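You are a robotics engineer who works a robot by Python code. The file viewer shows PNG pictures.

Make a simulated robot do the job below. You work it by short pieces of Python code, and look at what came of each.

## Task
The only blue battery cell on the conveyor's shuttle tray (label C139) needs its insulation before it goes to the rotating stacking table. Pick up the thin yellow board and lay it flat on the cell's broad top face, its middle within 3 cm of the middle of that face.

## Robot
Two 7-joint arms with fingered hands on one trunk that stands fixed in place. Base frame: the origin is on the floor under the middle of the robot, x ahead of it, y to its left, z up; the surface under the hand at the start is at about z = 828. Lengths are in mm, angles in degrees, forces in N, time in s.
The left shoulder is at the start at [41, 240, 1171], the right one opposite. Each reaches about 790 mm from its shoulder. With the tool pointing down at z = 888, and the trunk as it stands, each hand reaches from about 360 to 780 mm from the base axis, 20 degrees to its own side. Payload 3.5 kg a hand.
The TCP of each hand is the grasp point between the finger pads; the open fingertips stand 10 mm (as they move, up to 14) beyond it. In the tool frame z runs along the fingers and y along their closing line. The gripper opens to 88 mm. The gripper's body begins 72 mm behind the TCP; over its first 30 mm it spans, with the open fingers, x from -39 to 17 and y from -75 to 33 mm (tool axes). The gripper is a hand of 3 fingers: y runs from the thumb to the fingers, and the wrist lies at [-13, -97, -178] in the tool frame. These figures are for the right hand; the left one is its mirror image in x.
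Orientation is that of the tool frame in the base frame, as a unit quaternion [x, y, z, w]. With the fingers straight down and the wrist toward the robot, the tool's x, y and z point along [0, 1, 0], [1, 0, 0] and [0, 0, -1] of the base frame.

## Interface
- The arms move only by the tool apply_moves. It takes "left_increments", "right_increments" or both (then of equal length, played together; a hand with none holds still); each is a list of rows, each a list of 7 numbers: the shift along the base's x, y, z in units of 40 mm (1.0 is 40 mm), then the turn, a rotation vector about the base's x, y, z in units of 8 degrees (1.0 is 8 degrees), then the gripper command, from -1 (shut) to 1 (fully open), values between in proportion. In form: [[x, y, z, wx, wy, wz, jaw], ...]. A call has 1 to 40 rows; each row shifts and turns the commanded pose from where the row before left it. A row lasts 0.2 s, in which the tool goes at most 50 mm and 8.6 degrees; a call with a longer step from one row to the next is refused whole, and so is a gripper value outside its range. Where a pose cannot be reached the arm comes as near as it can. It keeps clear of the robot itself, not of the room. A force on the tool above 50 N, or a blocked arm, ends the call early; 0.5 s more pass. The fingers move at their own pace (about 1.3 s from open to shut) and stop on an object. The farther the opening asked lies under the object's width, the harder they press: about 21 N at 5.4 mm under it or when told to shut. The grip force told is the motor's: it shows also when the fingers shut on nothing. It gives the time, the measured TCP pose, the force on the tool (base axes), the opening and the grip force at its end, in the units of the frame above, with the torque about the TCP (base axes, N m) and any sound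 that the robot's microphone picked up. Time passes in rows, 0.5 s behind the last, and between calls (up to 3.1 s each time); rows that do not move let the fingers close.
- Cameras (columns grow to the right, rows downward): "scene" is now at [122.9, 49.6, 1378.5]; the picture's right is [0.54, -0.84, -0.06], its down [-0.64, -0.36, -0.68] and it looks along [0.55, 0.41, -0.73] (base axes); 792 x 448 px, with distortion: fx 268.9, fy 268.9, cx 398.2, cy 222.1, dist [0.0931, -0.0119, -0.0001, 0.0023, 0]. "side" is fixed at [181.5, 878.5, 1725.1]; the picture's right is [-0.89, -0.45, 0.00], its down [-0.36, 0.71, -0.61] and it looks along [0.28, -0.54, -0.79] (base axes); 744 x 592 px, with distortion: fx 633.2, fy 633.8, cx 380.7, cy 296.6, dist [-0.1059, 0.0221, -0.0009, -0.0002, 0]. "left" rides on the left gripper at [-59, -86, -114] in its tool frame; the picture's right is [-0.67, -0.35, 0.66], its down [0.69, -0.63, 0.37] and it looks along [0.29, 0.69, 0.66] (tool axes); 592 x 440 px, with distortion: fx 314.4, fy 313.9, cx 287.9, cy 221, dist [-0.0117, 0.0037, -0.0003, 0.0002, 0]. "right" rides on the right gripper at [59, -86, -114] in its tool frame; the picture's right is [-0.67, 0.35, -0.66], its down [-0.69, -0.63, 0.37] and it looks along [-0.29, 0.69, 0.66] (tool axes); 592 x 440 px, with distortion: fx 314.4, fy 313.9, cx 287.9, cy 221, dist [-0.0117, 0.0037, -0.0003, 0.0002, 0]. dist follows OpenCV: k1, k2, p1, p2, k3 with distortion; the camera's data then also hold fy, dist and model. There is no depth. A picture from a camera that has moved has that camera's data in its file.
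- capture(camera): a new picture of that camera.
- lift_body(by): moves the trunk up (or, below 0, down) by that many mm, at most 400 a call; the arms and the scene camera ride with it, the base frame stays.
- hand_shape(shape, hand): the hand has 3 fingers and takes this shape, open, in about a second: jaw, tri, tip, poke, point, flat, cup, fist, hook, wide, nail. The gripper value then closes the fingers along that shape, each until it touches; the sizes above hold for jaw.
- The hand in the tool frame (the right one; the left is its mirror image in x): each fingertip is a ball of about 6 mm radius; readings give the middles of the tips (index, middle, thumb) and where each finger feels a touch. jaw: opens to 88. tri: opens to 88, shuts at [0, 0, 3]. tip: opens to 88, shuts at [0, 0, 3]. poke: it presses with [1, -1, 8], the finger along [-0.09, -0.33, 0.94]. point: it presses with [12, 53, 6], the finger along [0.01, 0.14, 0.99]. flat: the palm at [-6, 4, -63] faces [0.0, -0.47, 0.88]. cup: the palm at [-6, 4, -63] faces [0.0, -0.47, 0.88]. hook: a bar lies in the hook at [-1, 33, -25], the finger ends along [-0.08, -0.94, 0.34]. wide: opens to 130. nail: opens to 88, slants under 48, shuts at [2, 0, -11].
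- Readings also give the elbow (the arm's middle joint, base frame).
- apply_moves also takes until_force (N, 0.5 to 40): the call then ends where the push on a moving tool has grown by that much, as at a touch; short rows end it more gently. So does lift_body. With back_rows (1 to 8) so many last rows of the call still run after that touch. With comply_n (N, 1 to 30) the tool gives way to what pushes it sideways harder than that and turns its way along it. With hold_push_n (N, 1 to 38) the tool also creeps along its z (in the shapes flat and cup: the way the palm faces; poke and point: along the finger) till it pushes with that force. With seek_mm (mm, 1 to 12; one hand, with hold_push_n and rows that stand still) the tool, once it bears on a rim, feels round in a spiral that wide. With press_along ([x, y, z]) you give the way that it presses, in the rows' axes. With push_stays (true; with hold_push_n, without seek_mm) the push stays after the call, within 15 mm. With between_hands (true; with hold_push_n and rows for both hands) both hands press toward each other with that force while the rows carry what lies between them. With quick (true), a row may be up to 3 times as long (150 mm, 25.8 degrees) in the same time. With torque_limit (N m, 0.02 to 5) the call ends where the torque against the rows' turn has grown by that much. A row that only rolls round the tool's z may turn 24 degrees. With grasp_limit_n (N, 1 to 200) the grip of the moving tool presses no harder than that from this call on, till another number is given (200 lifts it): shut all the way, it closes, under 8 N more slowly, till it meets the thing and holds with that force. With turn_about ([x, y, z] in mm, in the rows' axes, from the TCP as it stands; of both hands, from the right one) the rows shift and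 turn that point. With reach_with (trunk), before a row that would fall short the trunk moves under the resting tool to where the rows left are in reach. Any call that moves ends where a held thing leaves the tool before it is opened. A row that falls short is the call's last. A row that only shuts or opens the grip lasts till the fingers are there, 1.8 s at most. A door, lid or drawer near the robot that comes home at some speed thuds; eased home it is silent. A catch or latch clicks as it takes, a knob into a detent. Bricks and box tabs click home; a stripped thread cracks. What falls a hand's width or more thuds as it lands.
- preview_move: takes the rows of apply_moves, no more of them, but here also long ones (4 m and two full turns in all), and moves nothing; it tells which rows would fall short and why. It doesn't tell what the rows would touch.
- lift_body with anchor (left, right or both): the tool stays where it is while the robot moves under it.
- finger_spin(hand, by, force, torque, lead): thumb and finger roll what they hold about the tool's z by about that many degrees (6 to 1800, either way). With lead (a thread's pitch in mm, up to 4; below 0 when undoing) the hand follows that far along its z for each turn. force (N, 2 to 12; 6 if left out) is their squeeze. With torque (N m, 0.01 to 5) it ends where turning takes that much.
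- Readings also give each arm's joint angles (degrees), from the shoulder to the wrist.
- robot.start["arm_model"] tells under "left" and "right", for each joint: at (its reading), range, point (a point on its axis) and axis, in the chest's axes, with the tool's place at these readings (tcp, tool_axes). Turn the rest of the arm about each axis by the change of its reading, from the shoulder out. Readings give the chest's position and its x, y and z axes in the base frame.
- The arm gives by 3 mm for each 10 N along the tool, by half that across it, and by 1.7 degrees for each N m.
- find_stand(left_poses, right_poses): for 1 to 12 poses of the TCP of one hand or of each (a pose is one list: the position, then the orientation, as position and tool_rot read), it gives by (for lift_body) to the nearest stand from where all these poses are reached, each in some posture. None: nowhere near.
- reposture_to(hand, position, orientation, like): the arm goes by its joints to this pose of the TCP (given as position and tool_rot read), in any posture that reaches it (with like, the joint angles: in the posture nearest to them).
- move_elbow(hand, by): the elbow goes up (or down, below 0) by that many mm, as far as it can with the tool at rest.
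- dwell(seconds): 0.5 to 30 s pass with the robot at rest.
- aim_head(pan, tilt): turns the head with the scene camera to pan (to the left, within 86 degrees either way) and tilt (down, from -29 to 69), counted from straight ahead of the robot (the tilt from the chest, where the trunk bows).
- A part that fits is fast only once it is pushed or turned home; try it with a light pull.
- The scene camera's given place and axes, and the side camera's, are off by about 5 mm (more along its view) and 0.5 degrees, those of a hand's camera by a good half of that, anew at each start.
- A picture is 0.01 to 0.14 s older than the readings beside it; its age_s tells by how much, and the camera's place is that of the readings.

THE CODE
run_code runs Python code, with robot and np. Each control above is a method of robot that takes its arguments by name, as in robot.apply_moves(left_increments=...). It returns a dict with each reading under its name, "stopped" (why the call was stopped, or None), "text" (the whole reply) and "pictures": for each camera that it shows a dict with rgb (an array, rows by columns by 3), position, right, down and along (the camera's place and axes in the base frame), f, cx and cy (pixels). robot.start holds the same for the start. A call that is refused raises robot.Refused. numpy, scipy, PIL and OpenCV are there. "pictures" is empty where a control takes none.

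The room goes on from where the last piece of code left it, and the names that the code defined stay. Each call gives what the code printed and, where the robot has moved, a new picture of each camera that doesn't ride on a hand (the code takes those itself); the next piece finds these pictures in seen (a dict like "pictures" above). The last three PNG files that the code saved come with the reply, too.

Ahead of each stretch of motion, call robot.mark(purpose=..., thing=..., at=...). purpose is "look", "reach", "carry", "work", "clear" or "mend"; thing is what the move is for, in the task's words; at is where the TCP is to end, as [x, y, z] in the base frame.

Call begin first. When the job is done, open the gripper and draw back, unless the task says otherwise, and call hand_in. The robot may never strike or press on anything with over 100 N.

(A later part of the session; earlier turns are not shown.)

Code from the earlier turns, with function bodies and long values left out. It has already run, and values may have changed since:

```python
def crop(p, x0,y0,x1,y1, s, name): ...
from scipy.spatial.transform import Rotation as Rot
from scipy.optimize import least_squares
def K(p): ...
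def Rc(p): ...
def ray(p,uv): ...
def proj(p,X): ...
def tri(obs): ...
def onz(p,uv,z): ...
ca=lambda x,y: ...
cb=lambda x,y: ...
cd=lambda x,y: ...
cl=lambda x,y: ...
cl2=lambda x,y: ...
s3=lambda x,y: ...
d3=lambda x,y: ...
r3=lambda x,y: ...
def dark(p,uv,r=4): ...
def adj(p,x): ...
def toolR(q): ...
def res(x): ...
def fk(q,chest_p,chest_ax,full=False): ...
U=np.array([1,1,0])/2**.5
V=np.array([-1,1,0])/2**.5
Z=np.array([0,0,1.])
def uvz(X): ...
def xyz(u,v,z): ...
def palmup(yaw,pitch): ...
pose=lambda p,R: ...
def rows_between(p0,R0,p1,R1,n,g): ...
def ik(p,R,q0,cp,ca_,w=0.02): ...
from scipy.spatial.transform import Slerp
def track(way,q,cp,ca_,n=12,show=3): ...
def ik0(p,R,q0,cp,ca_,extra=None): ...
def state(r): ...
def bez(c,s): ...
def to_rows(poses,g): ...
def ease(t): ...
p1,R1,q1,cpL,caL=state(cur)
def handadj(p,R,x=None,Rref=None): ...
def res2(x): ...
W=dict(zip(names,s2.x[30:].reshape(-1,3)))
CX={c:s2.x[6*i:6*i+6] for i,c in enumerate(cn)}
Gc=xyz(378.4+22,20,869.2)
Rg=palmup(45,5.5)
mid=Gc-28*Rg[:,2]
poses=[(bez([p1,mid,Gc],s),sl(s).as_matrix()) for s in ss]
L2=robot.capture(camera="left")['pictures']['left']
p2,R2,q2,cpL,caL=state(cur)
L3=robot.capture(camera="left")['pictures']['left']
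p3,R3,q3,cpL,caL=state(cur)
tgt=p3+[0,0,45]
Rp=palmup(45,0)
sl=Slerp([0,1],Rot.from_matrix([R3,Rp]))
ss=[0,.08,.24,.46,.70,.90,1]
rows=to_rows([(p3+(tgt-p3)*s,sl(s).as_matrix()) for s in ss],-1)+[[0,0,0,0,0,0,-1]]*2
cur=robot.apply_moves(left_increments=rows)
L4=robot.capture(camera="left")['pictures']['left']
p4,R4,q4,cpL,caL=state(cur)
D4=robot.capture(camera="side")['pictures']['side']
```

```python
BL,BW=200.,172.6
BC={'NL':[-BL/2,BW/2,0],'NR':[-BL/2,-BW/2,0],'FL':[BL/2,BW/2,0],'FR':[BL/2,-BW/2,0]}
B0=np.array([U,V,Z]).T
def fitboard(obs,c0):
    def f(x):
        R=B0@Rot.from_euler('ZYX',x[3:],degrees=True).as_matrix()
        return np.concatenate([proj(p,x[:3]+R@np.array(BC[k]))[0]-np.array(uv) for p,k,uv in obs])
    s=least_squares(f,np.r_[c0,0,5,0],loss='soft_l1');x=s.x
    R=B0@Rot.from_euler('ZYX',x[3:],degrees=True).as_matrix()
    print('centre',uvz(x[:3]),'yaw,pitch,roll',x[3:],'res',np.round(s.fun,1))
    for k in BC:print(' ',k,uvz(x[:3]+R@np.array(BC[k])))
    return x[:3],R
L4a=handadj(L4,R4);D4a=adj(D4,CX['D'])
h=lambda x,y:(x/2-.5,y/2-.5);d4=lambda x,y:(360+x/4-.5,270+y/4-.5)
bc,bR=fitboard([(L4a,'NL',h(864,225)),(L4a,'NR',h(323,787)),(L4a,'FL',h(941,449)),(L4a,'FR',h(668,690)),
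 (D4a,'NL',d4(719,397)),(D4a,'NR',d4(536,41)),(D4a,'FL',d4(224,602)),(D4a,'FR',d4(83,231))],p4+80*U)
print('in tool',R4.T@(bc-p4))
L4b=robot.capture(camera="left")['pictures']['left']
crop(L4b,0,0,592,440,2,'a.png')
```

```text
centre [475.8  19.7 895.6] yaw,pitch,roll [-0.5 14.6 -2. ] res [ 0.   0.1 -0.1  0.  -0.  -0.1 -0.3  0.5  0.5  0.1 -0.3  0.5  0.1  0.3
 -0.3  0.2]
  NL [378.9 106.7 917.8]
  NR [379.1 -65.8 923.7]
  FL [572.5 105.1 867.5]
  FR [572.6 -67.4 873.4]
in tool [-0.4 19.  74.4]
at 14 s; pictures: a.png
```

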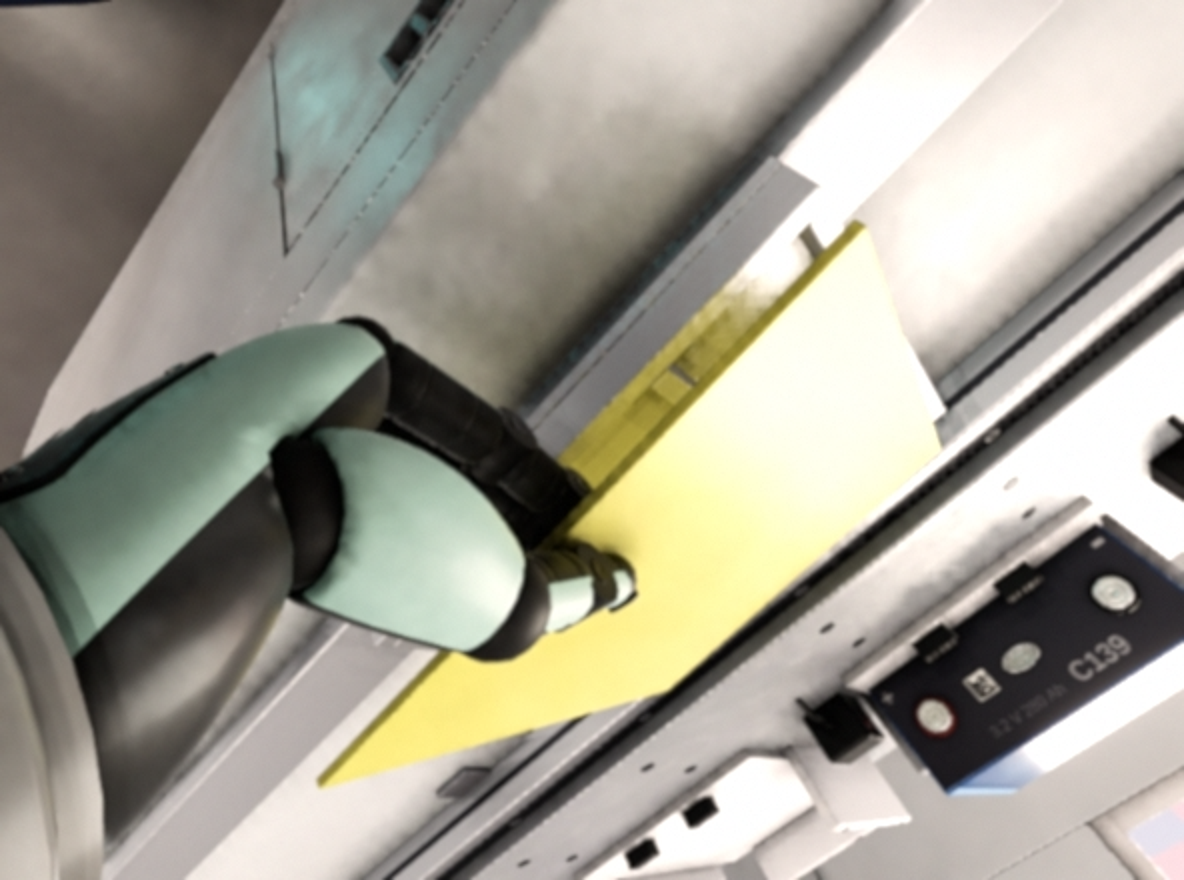

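```python
CC=np.mean([W[k] for k in('cFL','cFR','cNL','cNR')],0);print(uvz(CC))
Rc_=Rot.from_rotvec(np.radians(2.0)*U).as_matrix()@Rot.from_rotvec(np.radians(0.4)*Z).as_matrix()@Rot.from_rotvec(np.radians(-8)*V).as_matrix()@R4
print(Rc_[:,2])
HV=xyz(741,uvz(CC)[1]-0.5,1005)
robot.mark(purpose="carry",thing="thin yellow board",at=[float(x) for x in HV])
N=20;sl=Slerp([0,1],Rot.from_matrix([R4,Rc_]))
ctrl=[p4,xyz(425,22,1010),xyz(600,50,1060),HV]
def ease2(t):return 0.5*ease(t)+0.5*(3*t*t-2*t**3)
poses=[(bez(ctrl,ease2(i/N)),sl(min(1,ease2(i/N)*2)).as_matrix()) for i in range(N+1)]
bt=R4.T@(bc-p4);bRt=R4.T@bR
for p,R in poses[::2]:print(np.round(uvz(p)),'far edge',np.round(uvz(p+R@(bt+bRt@np.array([100,0,-3.])))))
rows=to_rows(poses,-1)
pv=robot.preview_move(left_increments=rows)['text'];print(pv)
if pv.startswith('every row'):
    cur=robot.apply_moves(left_increments=rows);print(cur['text'])
    L5=robot.capture(camera="left")['pictures']['left']
    p5,R5,q5,cpL,caL=state(cur)
    print(uvz(p5),Rot.from_matrix(R5@Rc_.T).as_rotvec(degrees=True))
    crop(L5,0,0,592,440,2,'a.png')
    D5=robot.capture(camera="side")['pictures']['side']
    crop(D5,100,300,400,540,4,'c.png')
```

```text
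[860.   60.7 950.7]
[0.7 0.7 0.1]
[401.  19. 915.] far edge [572.  19. 868.]
[404.  19. 924.] far edge [575.  19. 879.]
[417.  21. 948.] far edge [589.  22. 907.]
[442.  25. 975.] far edge [615.  26. 939.]
[479.  30. 998.] far edge [654.  32. 969.]
[ 527.   37. 1016.] far edge [702.  39. 993.]
[ 581.   44. 1026.] far edge [ 756.   46. 1003.]
[ 636.   50. 1027.] far edge [ 811.   52. 1004.]
[ 687.   56. 1021.] far edge [862.  58. 998.]
[ 727.   59. 1010.] far edge [902.  61. 987.]
[ 741.   60. 1005.] far edge [916.  62. 982.]
every row is in reach
left fingertips at the last pose, as now bent (base frame): [[480.0, 571.0, 1001.0], [488.0, 562.0, 1000.0], [482.0, 567.0, 1010.0]]
time: 19.1
left_position: [480.4, 566.4, 1003.4]
left_tool_rot: [-0.6, 0.261, -0.276, 0.704]
left_ft_force: [0.2, 0.3, -1.1]
left_torque: [-0.14, 0.12, 0.02]
left_width: 1.0
left_grip_force: 21.3
left_shape: jaw
left_fingertips: [[-2.9, 4.7, 1.7], [7.6, 3.7, 2.7], [0.5, -6.2, 1.7]]
left_touch: [[-4.2, 2.2, 2.6], [8.0, 0.6, 3.7], [0.7, -2.5, 1.2]]
left_joint angles: [53.2, 72.9, -97.8, 90.2, 26.0, -73.2, -30.1]
left_elbow: [182.4, 493.9, 1291.1]
right_position: [463.1, 68.6, 1288.5]
right_tool_rot: [0.707, 0.707, 0.001, 0.002]
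right_ft_force: [-0.7, -0.6, -0.3]
right_torque: [0.01, -0.01, 0.02]
right_width: 87.4
right_grip_force: 0.1
right_shape: jaw
right_fingertips: [[4.4, 49.3, 1.9], [-9.0, 49.4, 3.6], [0.6, -50.1, 1.9]]
right_joint angles: [127.9, 28.8, -100.0, 91.4, -111.0, 78.5, -112.3]
right_elbow: [267.3, -211.0, 1539.2]
left joints allow a turn about the tool's z of: [120.0, -150.0]
trunk travel left (down, up): [-400.0, 55.0]
chest position: [-24.3, 1.9, 1329.0]
chest axes: [[0.9999, 0.0, -0.0107], [0.0, 1.0, -0.0021], [0.0107, 0.0021, 0.9999]]
head pan, tilt: [33.0, 41.7]
[ 740.2   60.8 1003.4] [ 0.2 -0.5 -0.3]
at 19 s; pictures: scene, side, a.png, c.png
```

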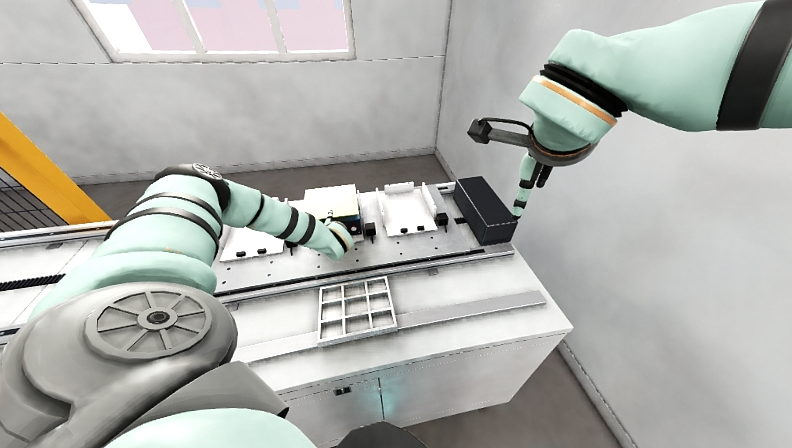

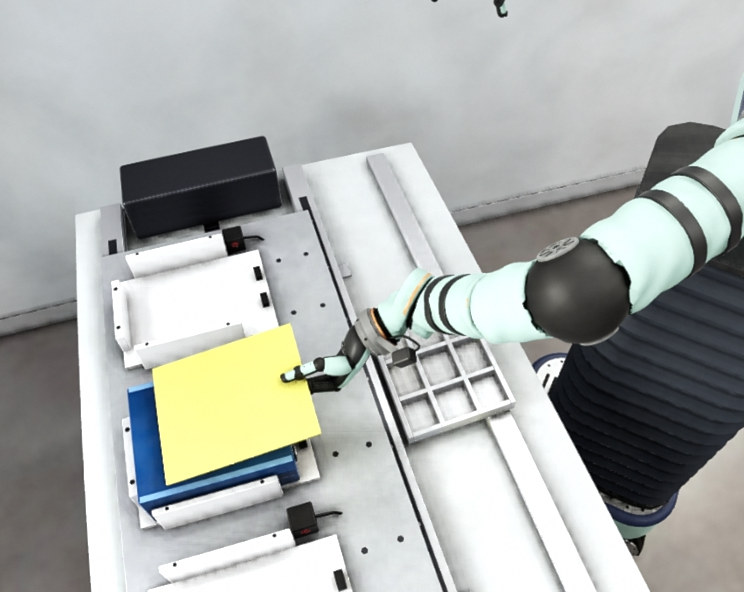

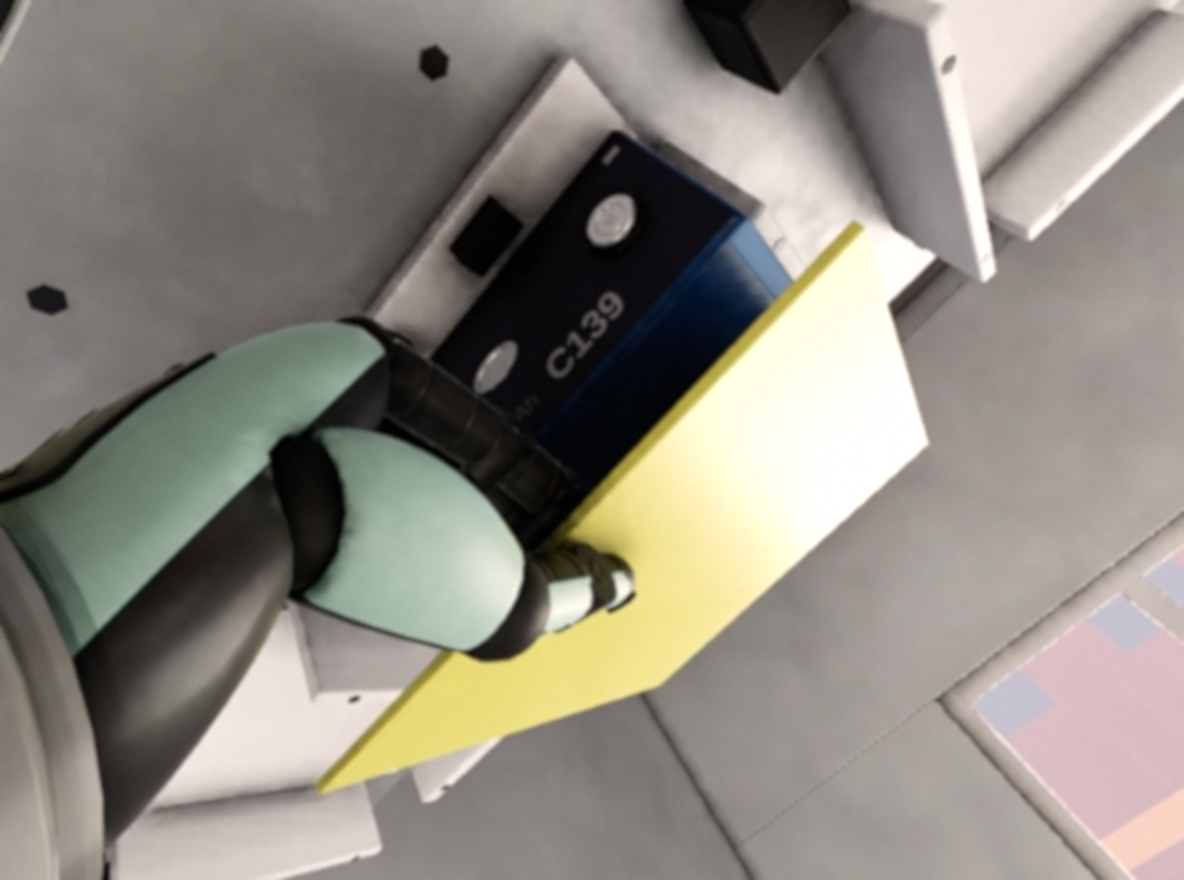

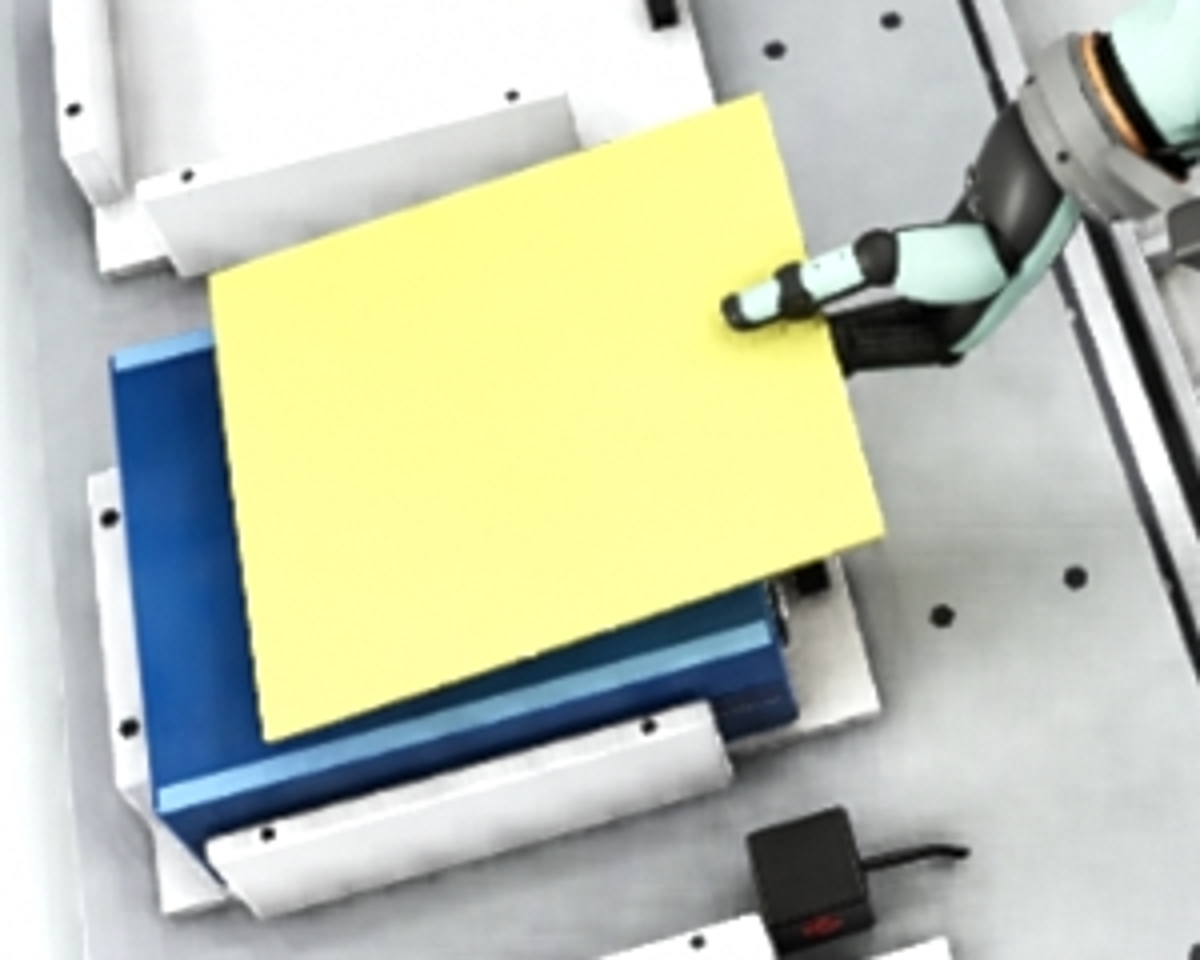

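```python
L5a=handadj(L5,R5);D5a=adj(D5,CX['D'])
d5=lambda x,y:(100+x/4-.5,300+y/4-.5)
bc,bR=fitboard([(L5a,'NL',h(863,226)),(L5a,'NR',h(320,793)),(L5a,'FL',h(929,442)),(L5a,'FR',h(665,682)),
 (D5a,'NL',d5(886,537)),(D5a,'NR',d5(762,92)),(D5a,'FL',d5(266,743)),(D5a,'FR',d5(208,275))],p5+80*U)
print('in tool',R5.T@(bc-p5))
for k in('cNL','h3','h4','h2'):print(k,(proj(L5a,W[k])[0]+.5)*2,(proj(D5a,W[k])[0]+.5-[100,300])*4)
for uv in [(745,219),(650,312),(560,411)]:print(uvz(onz(L5a,h(*uv),950.7)))
crop(L5,240,50,420,240,6,'a.png')
```

```text
centre [816.8  61.8 995.4] yaw,pitch,roll [-0.3  7.5 -0.6] res [-0.1 -0.1  1.4 -0.2  0.1  0.3 -1.9  2.   0.2 -1.  -0.2  0.   0.9 -0.
  0.6  0.7]
  NL [ 718.   148.6 1007.6]
  NR [ 717.3  -24.  1009.4]
  FL [916.3 147.5 981.4]
  FR [915.6 -25.1 983.2]
in tool [-0.1 18.9 74.7]
cNL [746.7 218.6] [776.3 641.6]
h3 [437.9  71.1] [941.4 615.9]
h4 [277.5 -81.3] [1075.4  577.3]
h2 [ 55.1 304.1] [984.4 304.1]
[759.  147.2 950.7]
[755.3 111.  950.7]
[754.8  71.1 950.7]
at 19 s; pictures: a.png
```

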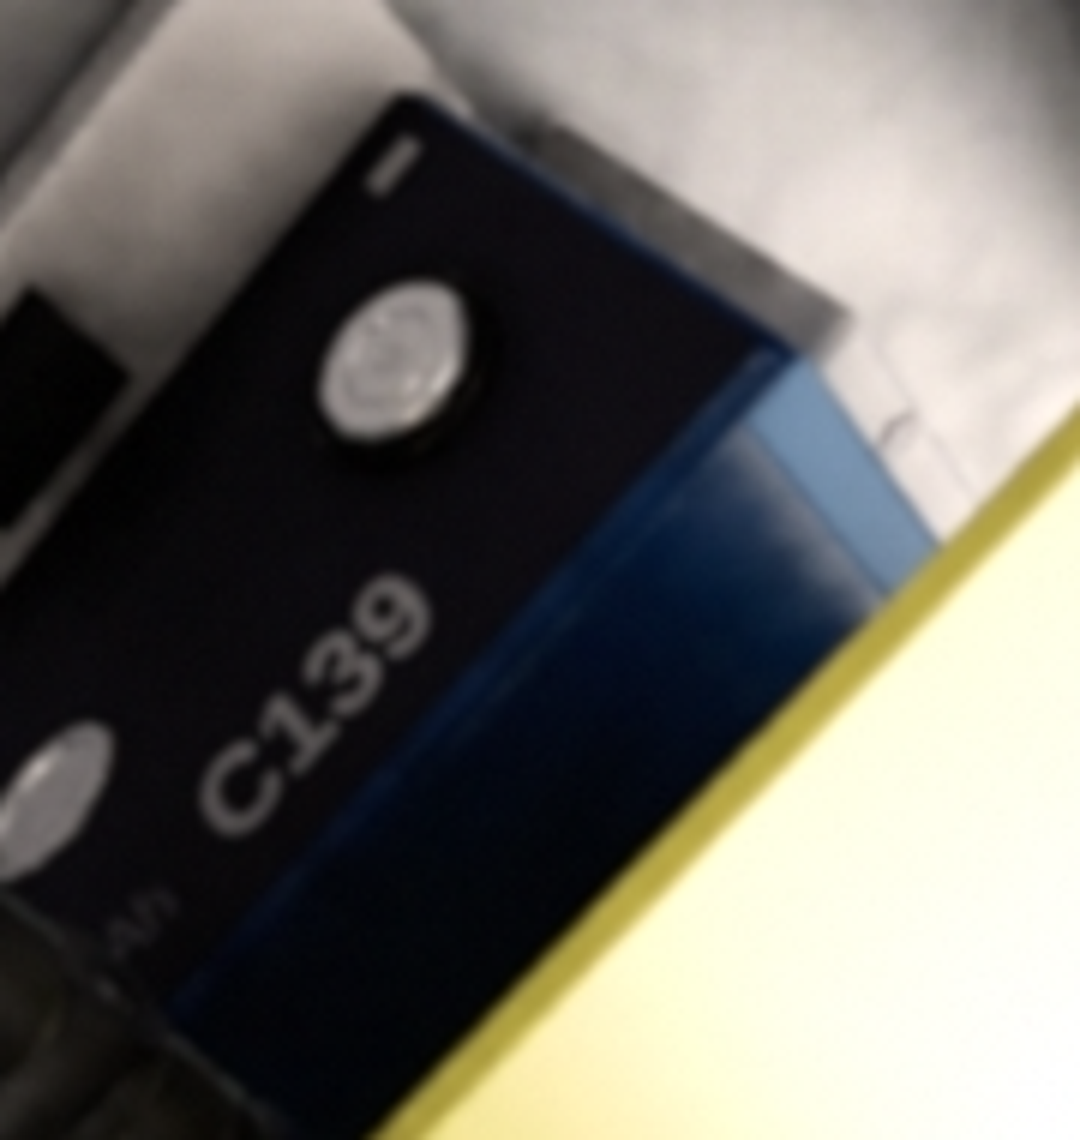

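```python
SD=xyz(740.3,60.0,952.0)
robot.mark(purpose="carry",thing="thin yellow board",at=[float(x) for x in SD])
ss=[0,.10,.28,.46,.61,.74,.85,.93,.98,1]
rows=to_rows([(p5+(SD-p5)*s,R5) for s in ss],-1)+[[0,0,0,0,0,0,-1]]*2
cur=robot.apply_moves(left_increments=rows);print(cur['text'])
L6=robot.capture(camera="left")['pictures']['left']
p6,R6,q6,cpL,caL=state(cur)
print(uvz(p6),Rot.from_matrix(R6@Rc_.T).as_rotvec(degrees=True))
crop(L6,0,0,592,440,2,'a.png')
D6=robot.capture(camera="side")['pictures']['side']
crop(D6,100,300,400,540,4,'c.png')
```

```text
time: 21.3
left_position: [481.3, 566.6, 952.0]
left_tool_rot: [-0.6, 0.262, -0.276, 0.704]
left_ft_force: [0.4, 0.9, -1.4]
left_mean force: [0.27, -0.22, -1.57]
left_torque: [0.0, 0.0, 0.03]
left_width: 0.9
left_grip_force: 21.4
left_shape: jaw
left_fingertips: [[-2.9, 4.7, 1.7], [7.6, 3.7, 2.7], [0.5, -6.2, 1.7]]
left_touch: [[-2.7, 0.9, 3.0], [7.6, 0.9, 3.0], [0.3, -1.0, 1.0]]
left_joint angles: [48.8, 65.3, -97.9, 79.9, 21.6, -69.9, -27.2]
left_elbow: [192.6, 477.6, 1253.9]
right_position: [463.0, 68.5, 1288.5]
right_tool_rot: [0.707, 0.707, 0.001, 0.002]
right_ft_force: [0.0, 0.7, 0.0]
right_mean force: [0.01, 0.06, 0.13]
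right_torque: [0.01, 0.01, 0.0]
right_width: 87.4
right_grip_force: 0.2
right_shape: jaw
right_fingertips: [[4.4, 49.3, 1.9], [-9.0, 49.4, 3.6], [0.6, -50.1, 1.9]]
right_joint angles: [127.9, 28.8, -100.0, 91.4, -111.0, 78.5, -112.3]
right_elbow: [267.3, -211.0, 1539.2]
left joints allow a turn about the tool's z of: [80.0, -130.0]
trunk travel left (down, up): [-400.0, 55.0]
chest position: [-24.4, 1.7, 1329.0]
chest axes: [[0.9999, 0.0, -0.0107], [0.0, 1.0, -0.0019], [0.0107, 0.0019, 0.9999]]
head pan, tilt: [33.0, 41.7]
[741.   60.3 952. ] [ 0.2 -0.4 -0.3]
at 21 s; pictures: scene, side, a.png, c.png
```

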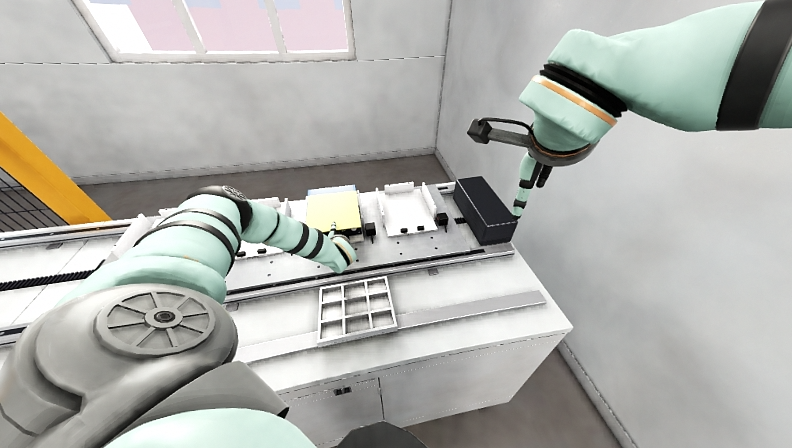

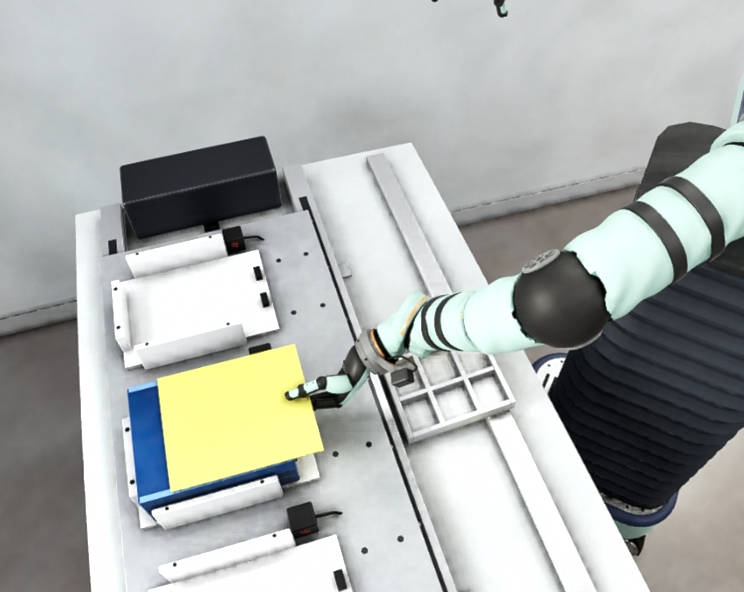

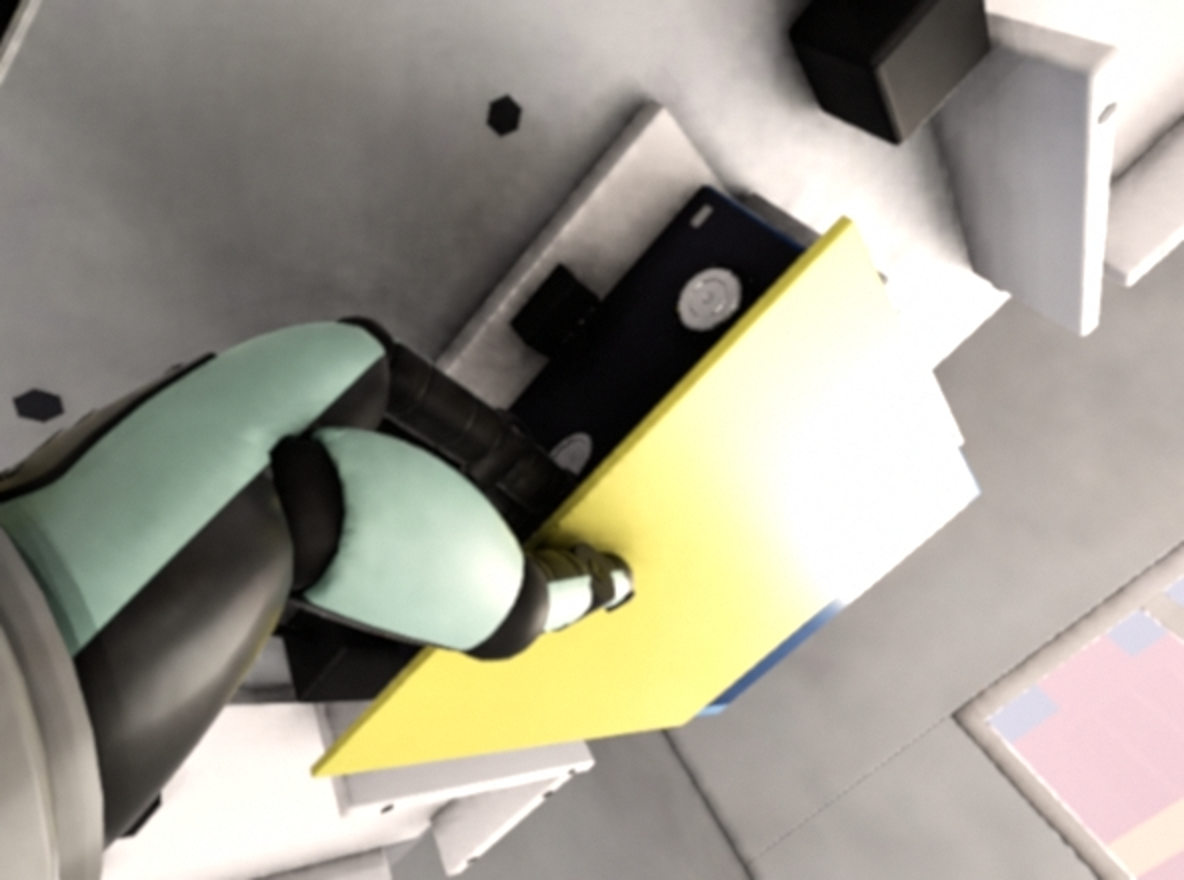

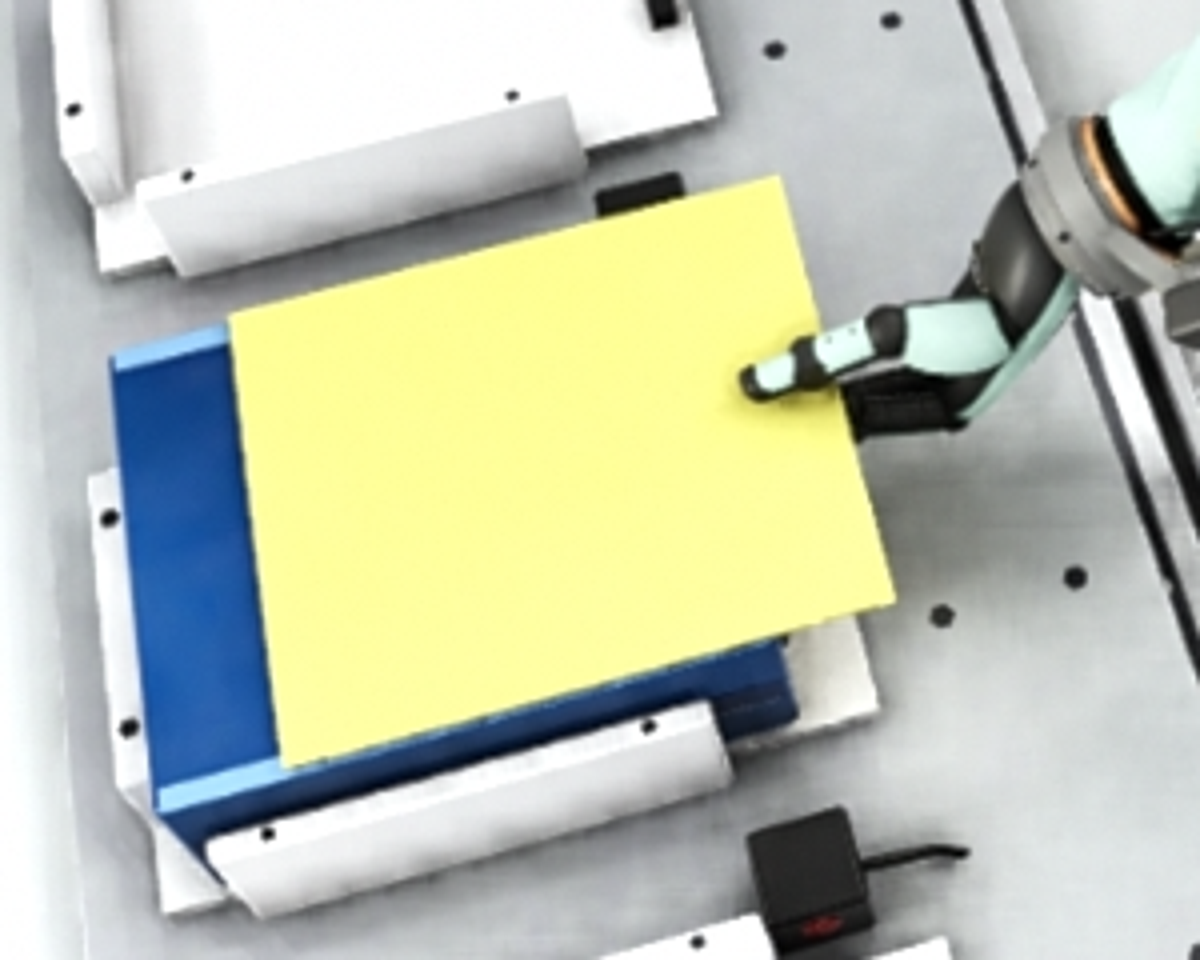

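```python
L6a=handadj(L6,R6);D6a=adj(D6,CX['D'])
bc,bR=fitboard([(L6a,'NL',h(850,219)),(L6a,'NR',h(313,777)),(L6a,'FL',h(964,442)),(L6a,'FR',h(686,724)),
 (D6a,'NL',d5(896,601)),(D6a,'NR',d5(779,175)),(D6a,'FL',d5(283,769)),(D6a,'FR',d5(228,315))],p6+80*U)
ne=uvz(bc+bR@np.array([-100,0,0.]));print('near edge',ne)
assert abs(ne[2]-954.5)<3.5 and abs(ne[0]-718.5)<3
u6=uvz(p6)
PP=xyz(699,u6[1]+2.0,967.6)
robot.mark(purpose="clear",thing="thin yellow board",at=[float(x) for x in PP])
way=[p6,xyz(735,u6[1],952),xyz(722,u6[1]+.5,952),xyz(709,u6[1]+1,952.5),xyz(701,u6[1]+1.5,956),xyz(698.5,u6[1]+2,963),PP]
rows=[[0,0,0,0,0,0,-0.55]]+to_rows([(w,R6) for w in way],-0.55)
cur=robot.apply_moves(left_increments=rows);print(cur['text'])
L7=robot.capture(camera="left")['pictures']['left']
p7,R7,q7,cpL,caL=state(cur)
print(uvz(p7),[uvz(p7+R7@np.array(t)) for t in cur['left_fingertips']])
crop(L7,0,0,592,440,2,'a.png')
D7=robot.capture(camera="side")['pictures']['side']
crop(D7,100,300,400,540,4,'c.png')
```

```text
centre [818.3  58.9 952.6] yaw,pitch,roll [-0.8  0.8 -0.5] res [-0.3 -0.5  0.9  0.3  0.4 17.7 -2.4 -0.3 -0.5 -0.1 -0.3 -0.3  0.7  0.4
  0.6  0.2]
  NL [719.4 146.5 953.2]
  NR [717.2 -26.1 954.8]
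  FL [919.4 143.9 950.4]
  FR [917.1 -28.7 952.1]
near edge [718.3  60.2 954. ]
time: 23.9
left_position: [450.7, 537.5, 968.9]
left_tool_rot: [-0.6, 0.261, -0.276, 0.704]
left_ft_force: [0.0, -0.9, -0.6]
left_torque: [0.02, -0.01, -0.05]
left_width: 21.5
left_grip_force: 0.1
left_shape: jaw
left_fingertips: [[-5.1, 15.8, 2.6], [9.1, 16.0, 4.0], [-0.2, -16.5, 2.4]]
left_joint angles: [47.2, 69.7, -95.9, 93.1, 24.1, -80.9, -23.9]
left_elbow: [178.5, 492.8, 1263.5]
right_position: [462.9, 68.4, 1288.5]
right_tool_rot: [0.707, 0.707, 0.001, 0.002]
right_ft_force: [0.4, -0.1, 0.7]
right_torque: [0.01, -0.03, -0.03]
right_width: 87.4
right_grip_force: 0.1
right_shape: jaw
right_fingertips: [[4.4, 49.3, 1.9], [-9.0, 49.4, 3.6], [0.6, -50.1, 1.9]]
right_joint angles: [127.9, 28.8, -100.0, 91.3, -111.0, 78.5, -112.3]
right_elbow: [267.3, -211.0, 1539.2]
left joints allow a turn about the tool's z of: [120.0, -150.0]
trunk travel left (down, up): [-400.0, 55.0]
chest position: [-24.8, 1.4, 1329.0]
chest axes: [[0.9999, 0.0, -0.0104], [0.0, 1.0, -0.0017], [0.0104, 0.0017, 0.9999]]
head pan, tilt: [33.0, 41.7]
[698.8  61.4 968.9] [array([703.6,  67.1, 953.8]), array([705.1,  52.9, 953.3]), array([698.8,  61. , 985.6])]
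at 24 s; pictures: scene, side, a.png, c.png
```

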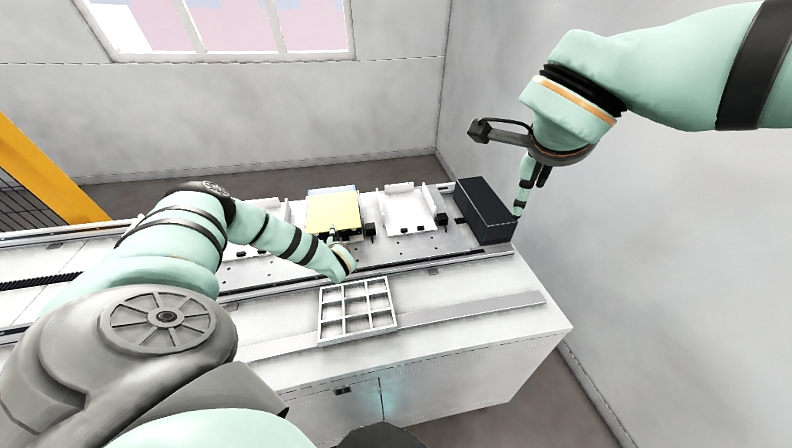

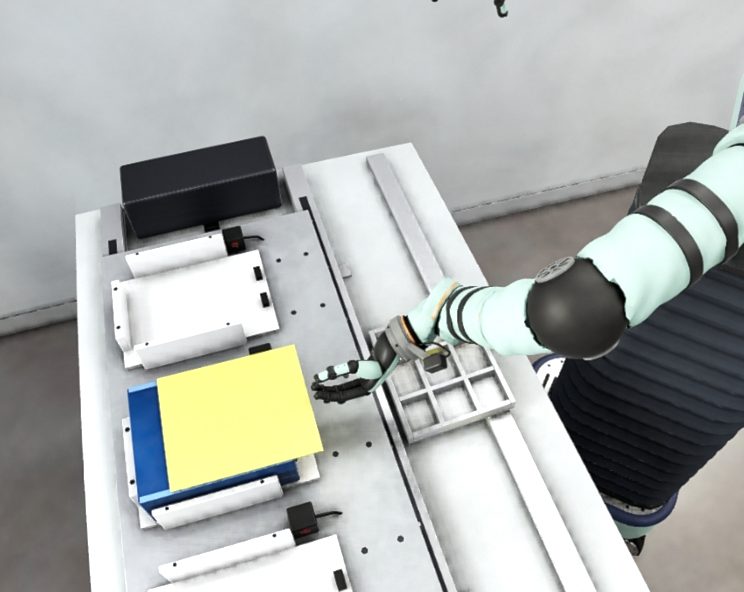

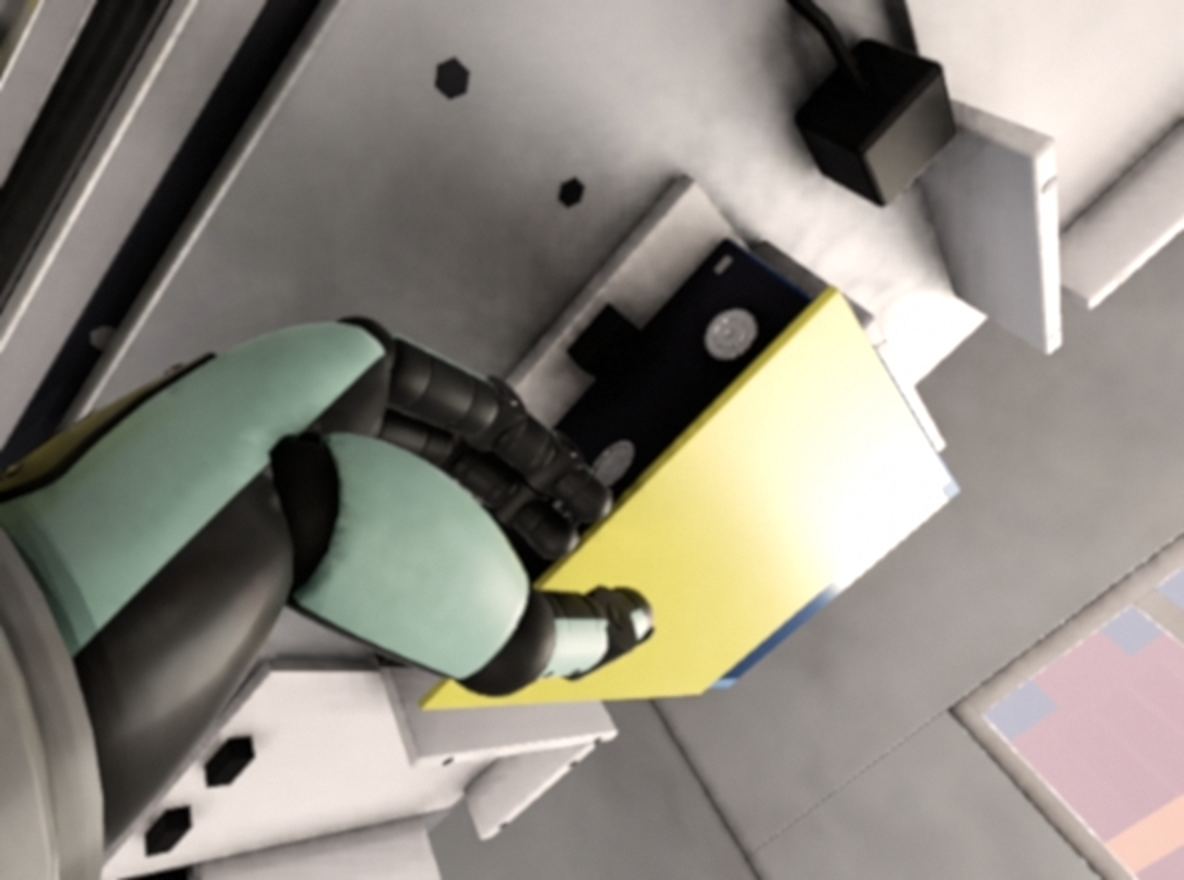

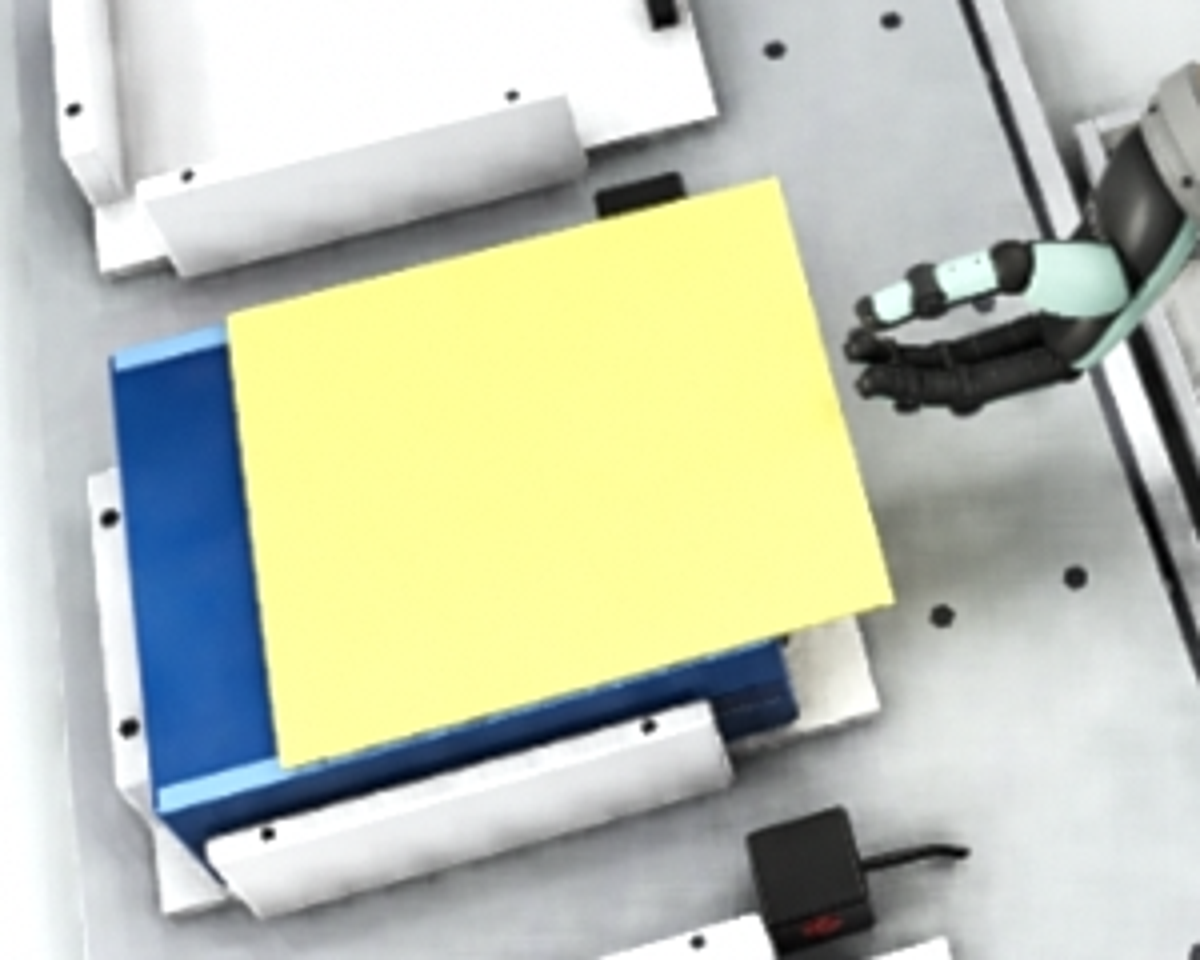

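```python
u7=uvz(p7)
PE=xyz(u7[0]+43.5,u7[1]+2,u7[2]-1.5)
robot.mark(purpose="work",thing="thin yellow board",at=[float(x) for x in PE])
way=[p7,xyz(u7[0]+4,u7[1]+1.5,u7[2]-1.5)]+[xyz(u7[0]+d,u7[1]+2,u7[2]-1.5) for d in(9,14,19,24,29,34,38.5,42,43.5)]
cur=robot.apply_moves(left_increments=to_rows([(w,R7) for w in way],-0.55),until_force=6);print(cur['text'])
L8=robot.capture(camera="left")['pictures']['left']
p8,R8,q8,cpL,caL=state(cur)
print(uvz(p8),[uvz(p8+R8@np.array(t)) for t in cur['left_fingertips']])
crop(L8,0,0,592,440,2,'a.png')
D8=robot.capture(camera="side")['pictures']['side']
crop(D8,100,300,400,540,4,'c.png')
```

```text
time: 26.3
left_position: [480.0, 568.6, 966.9]
left_tool_rot: [-0.6, 0.261, -0.276, 0.704]
left_ft_force: [-0.8, 0.1, -0.2]
left_torque: [-0.02, -0.03, 0.01]
left_width: 21.4
left_grip_force: 0.1
left_shape: jaw
left_fingertips: [[-5.1, 15.8, 2.6], [8.8, 15.6, 3.2], [-0.2, -16.5, 2.4]]
left_touch: [-, [6.3, 14.3, 10.5], -]
left_joint angles: [50.3, 67.9, -98.5, 83.0, 22.6, -70.4, -27.7]
left_elbow: [187.1, 483.0, 1263.6]
right_position: [462.9, 68.4, 1288.6]
right_tool_rot: [0.707, 0.707, 0.001, 0.002]
right_ft_force: [0.9, 0.4, 0.2]
right_torque: [0.0, 0.0, 0.02]
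right_width: 87.4
right_grip_force: 0.0
right_shape: jaw
right_fingertips: [[4.4, 49.3, 1.9], [-9.0, 49.4, 3.6], [0.6, -50.1, 1.9]]
right_joint angles: [128.1, 28.9, -99.9, 91.2, -110.8, 78.7, -112.5]
right_elbow: [268.9, -210.3, 1537.7]
left joints allow a turn about the tool's z of: [90.0, -130.0]
trunk travel left (down, up): [-400.0, 55.0]
chest position: [-24.2, 3.0, 1326.9]
chest axes: [[0.9999, 0.0, -0.0109], [0.0, 1.0, -0.0017], [0.0109, 0.0017, 0.9999]]
head pan, tilt: [33.0, 41.7]
[741.5  62.6 966.9] [array([746.3,  68.3, 951.8]), array([746.9,  54.4, 951.6]), array([741.5,  62.2, 983.6])]
at 26 s; pictures: scene, side, a.png, c.png
```

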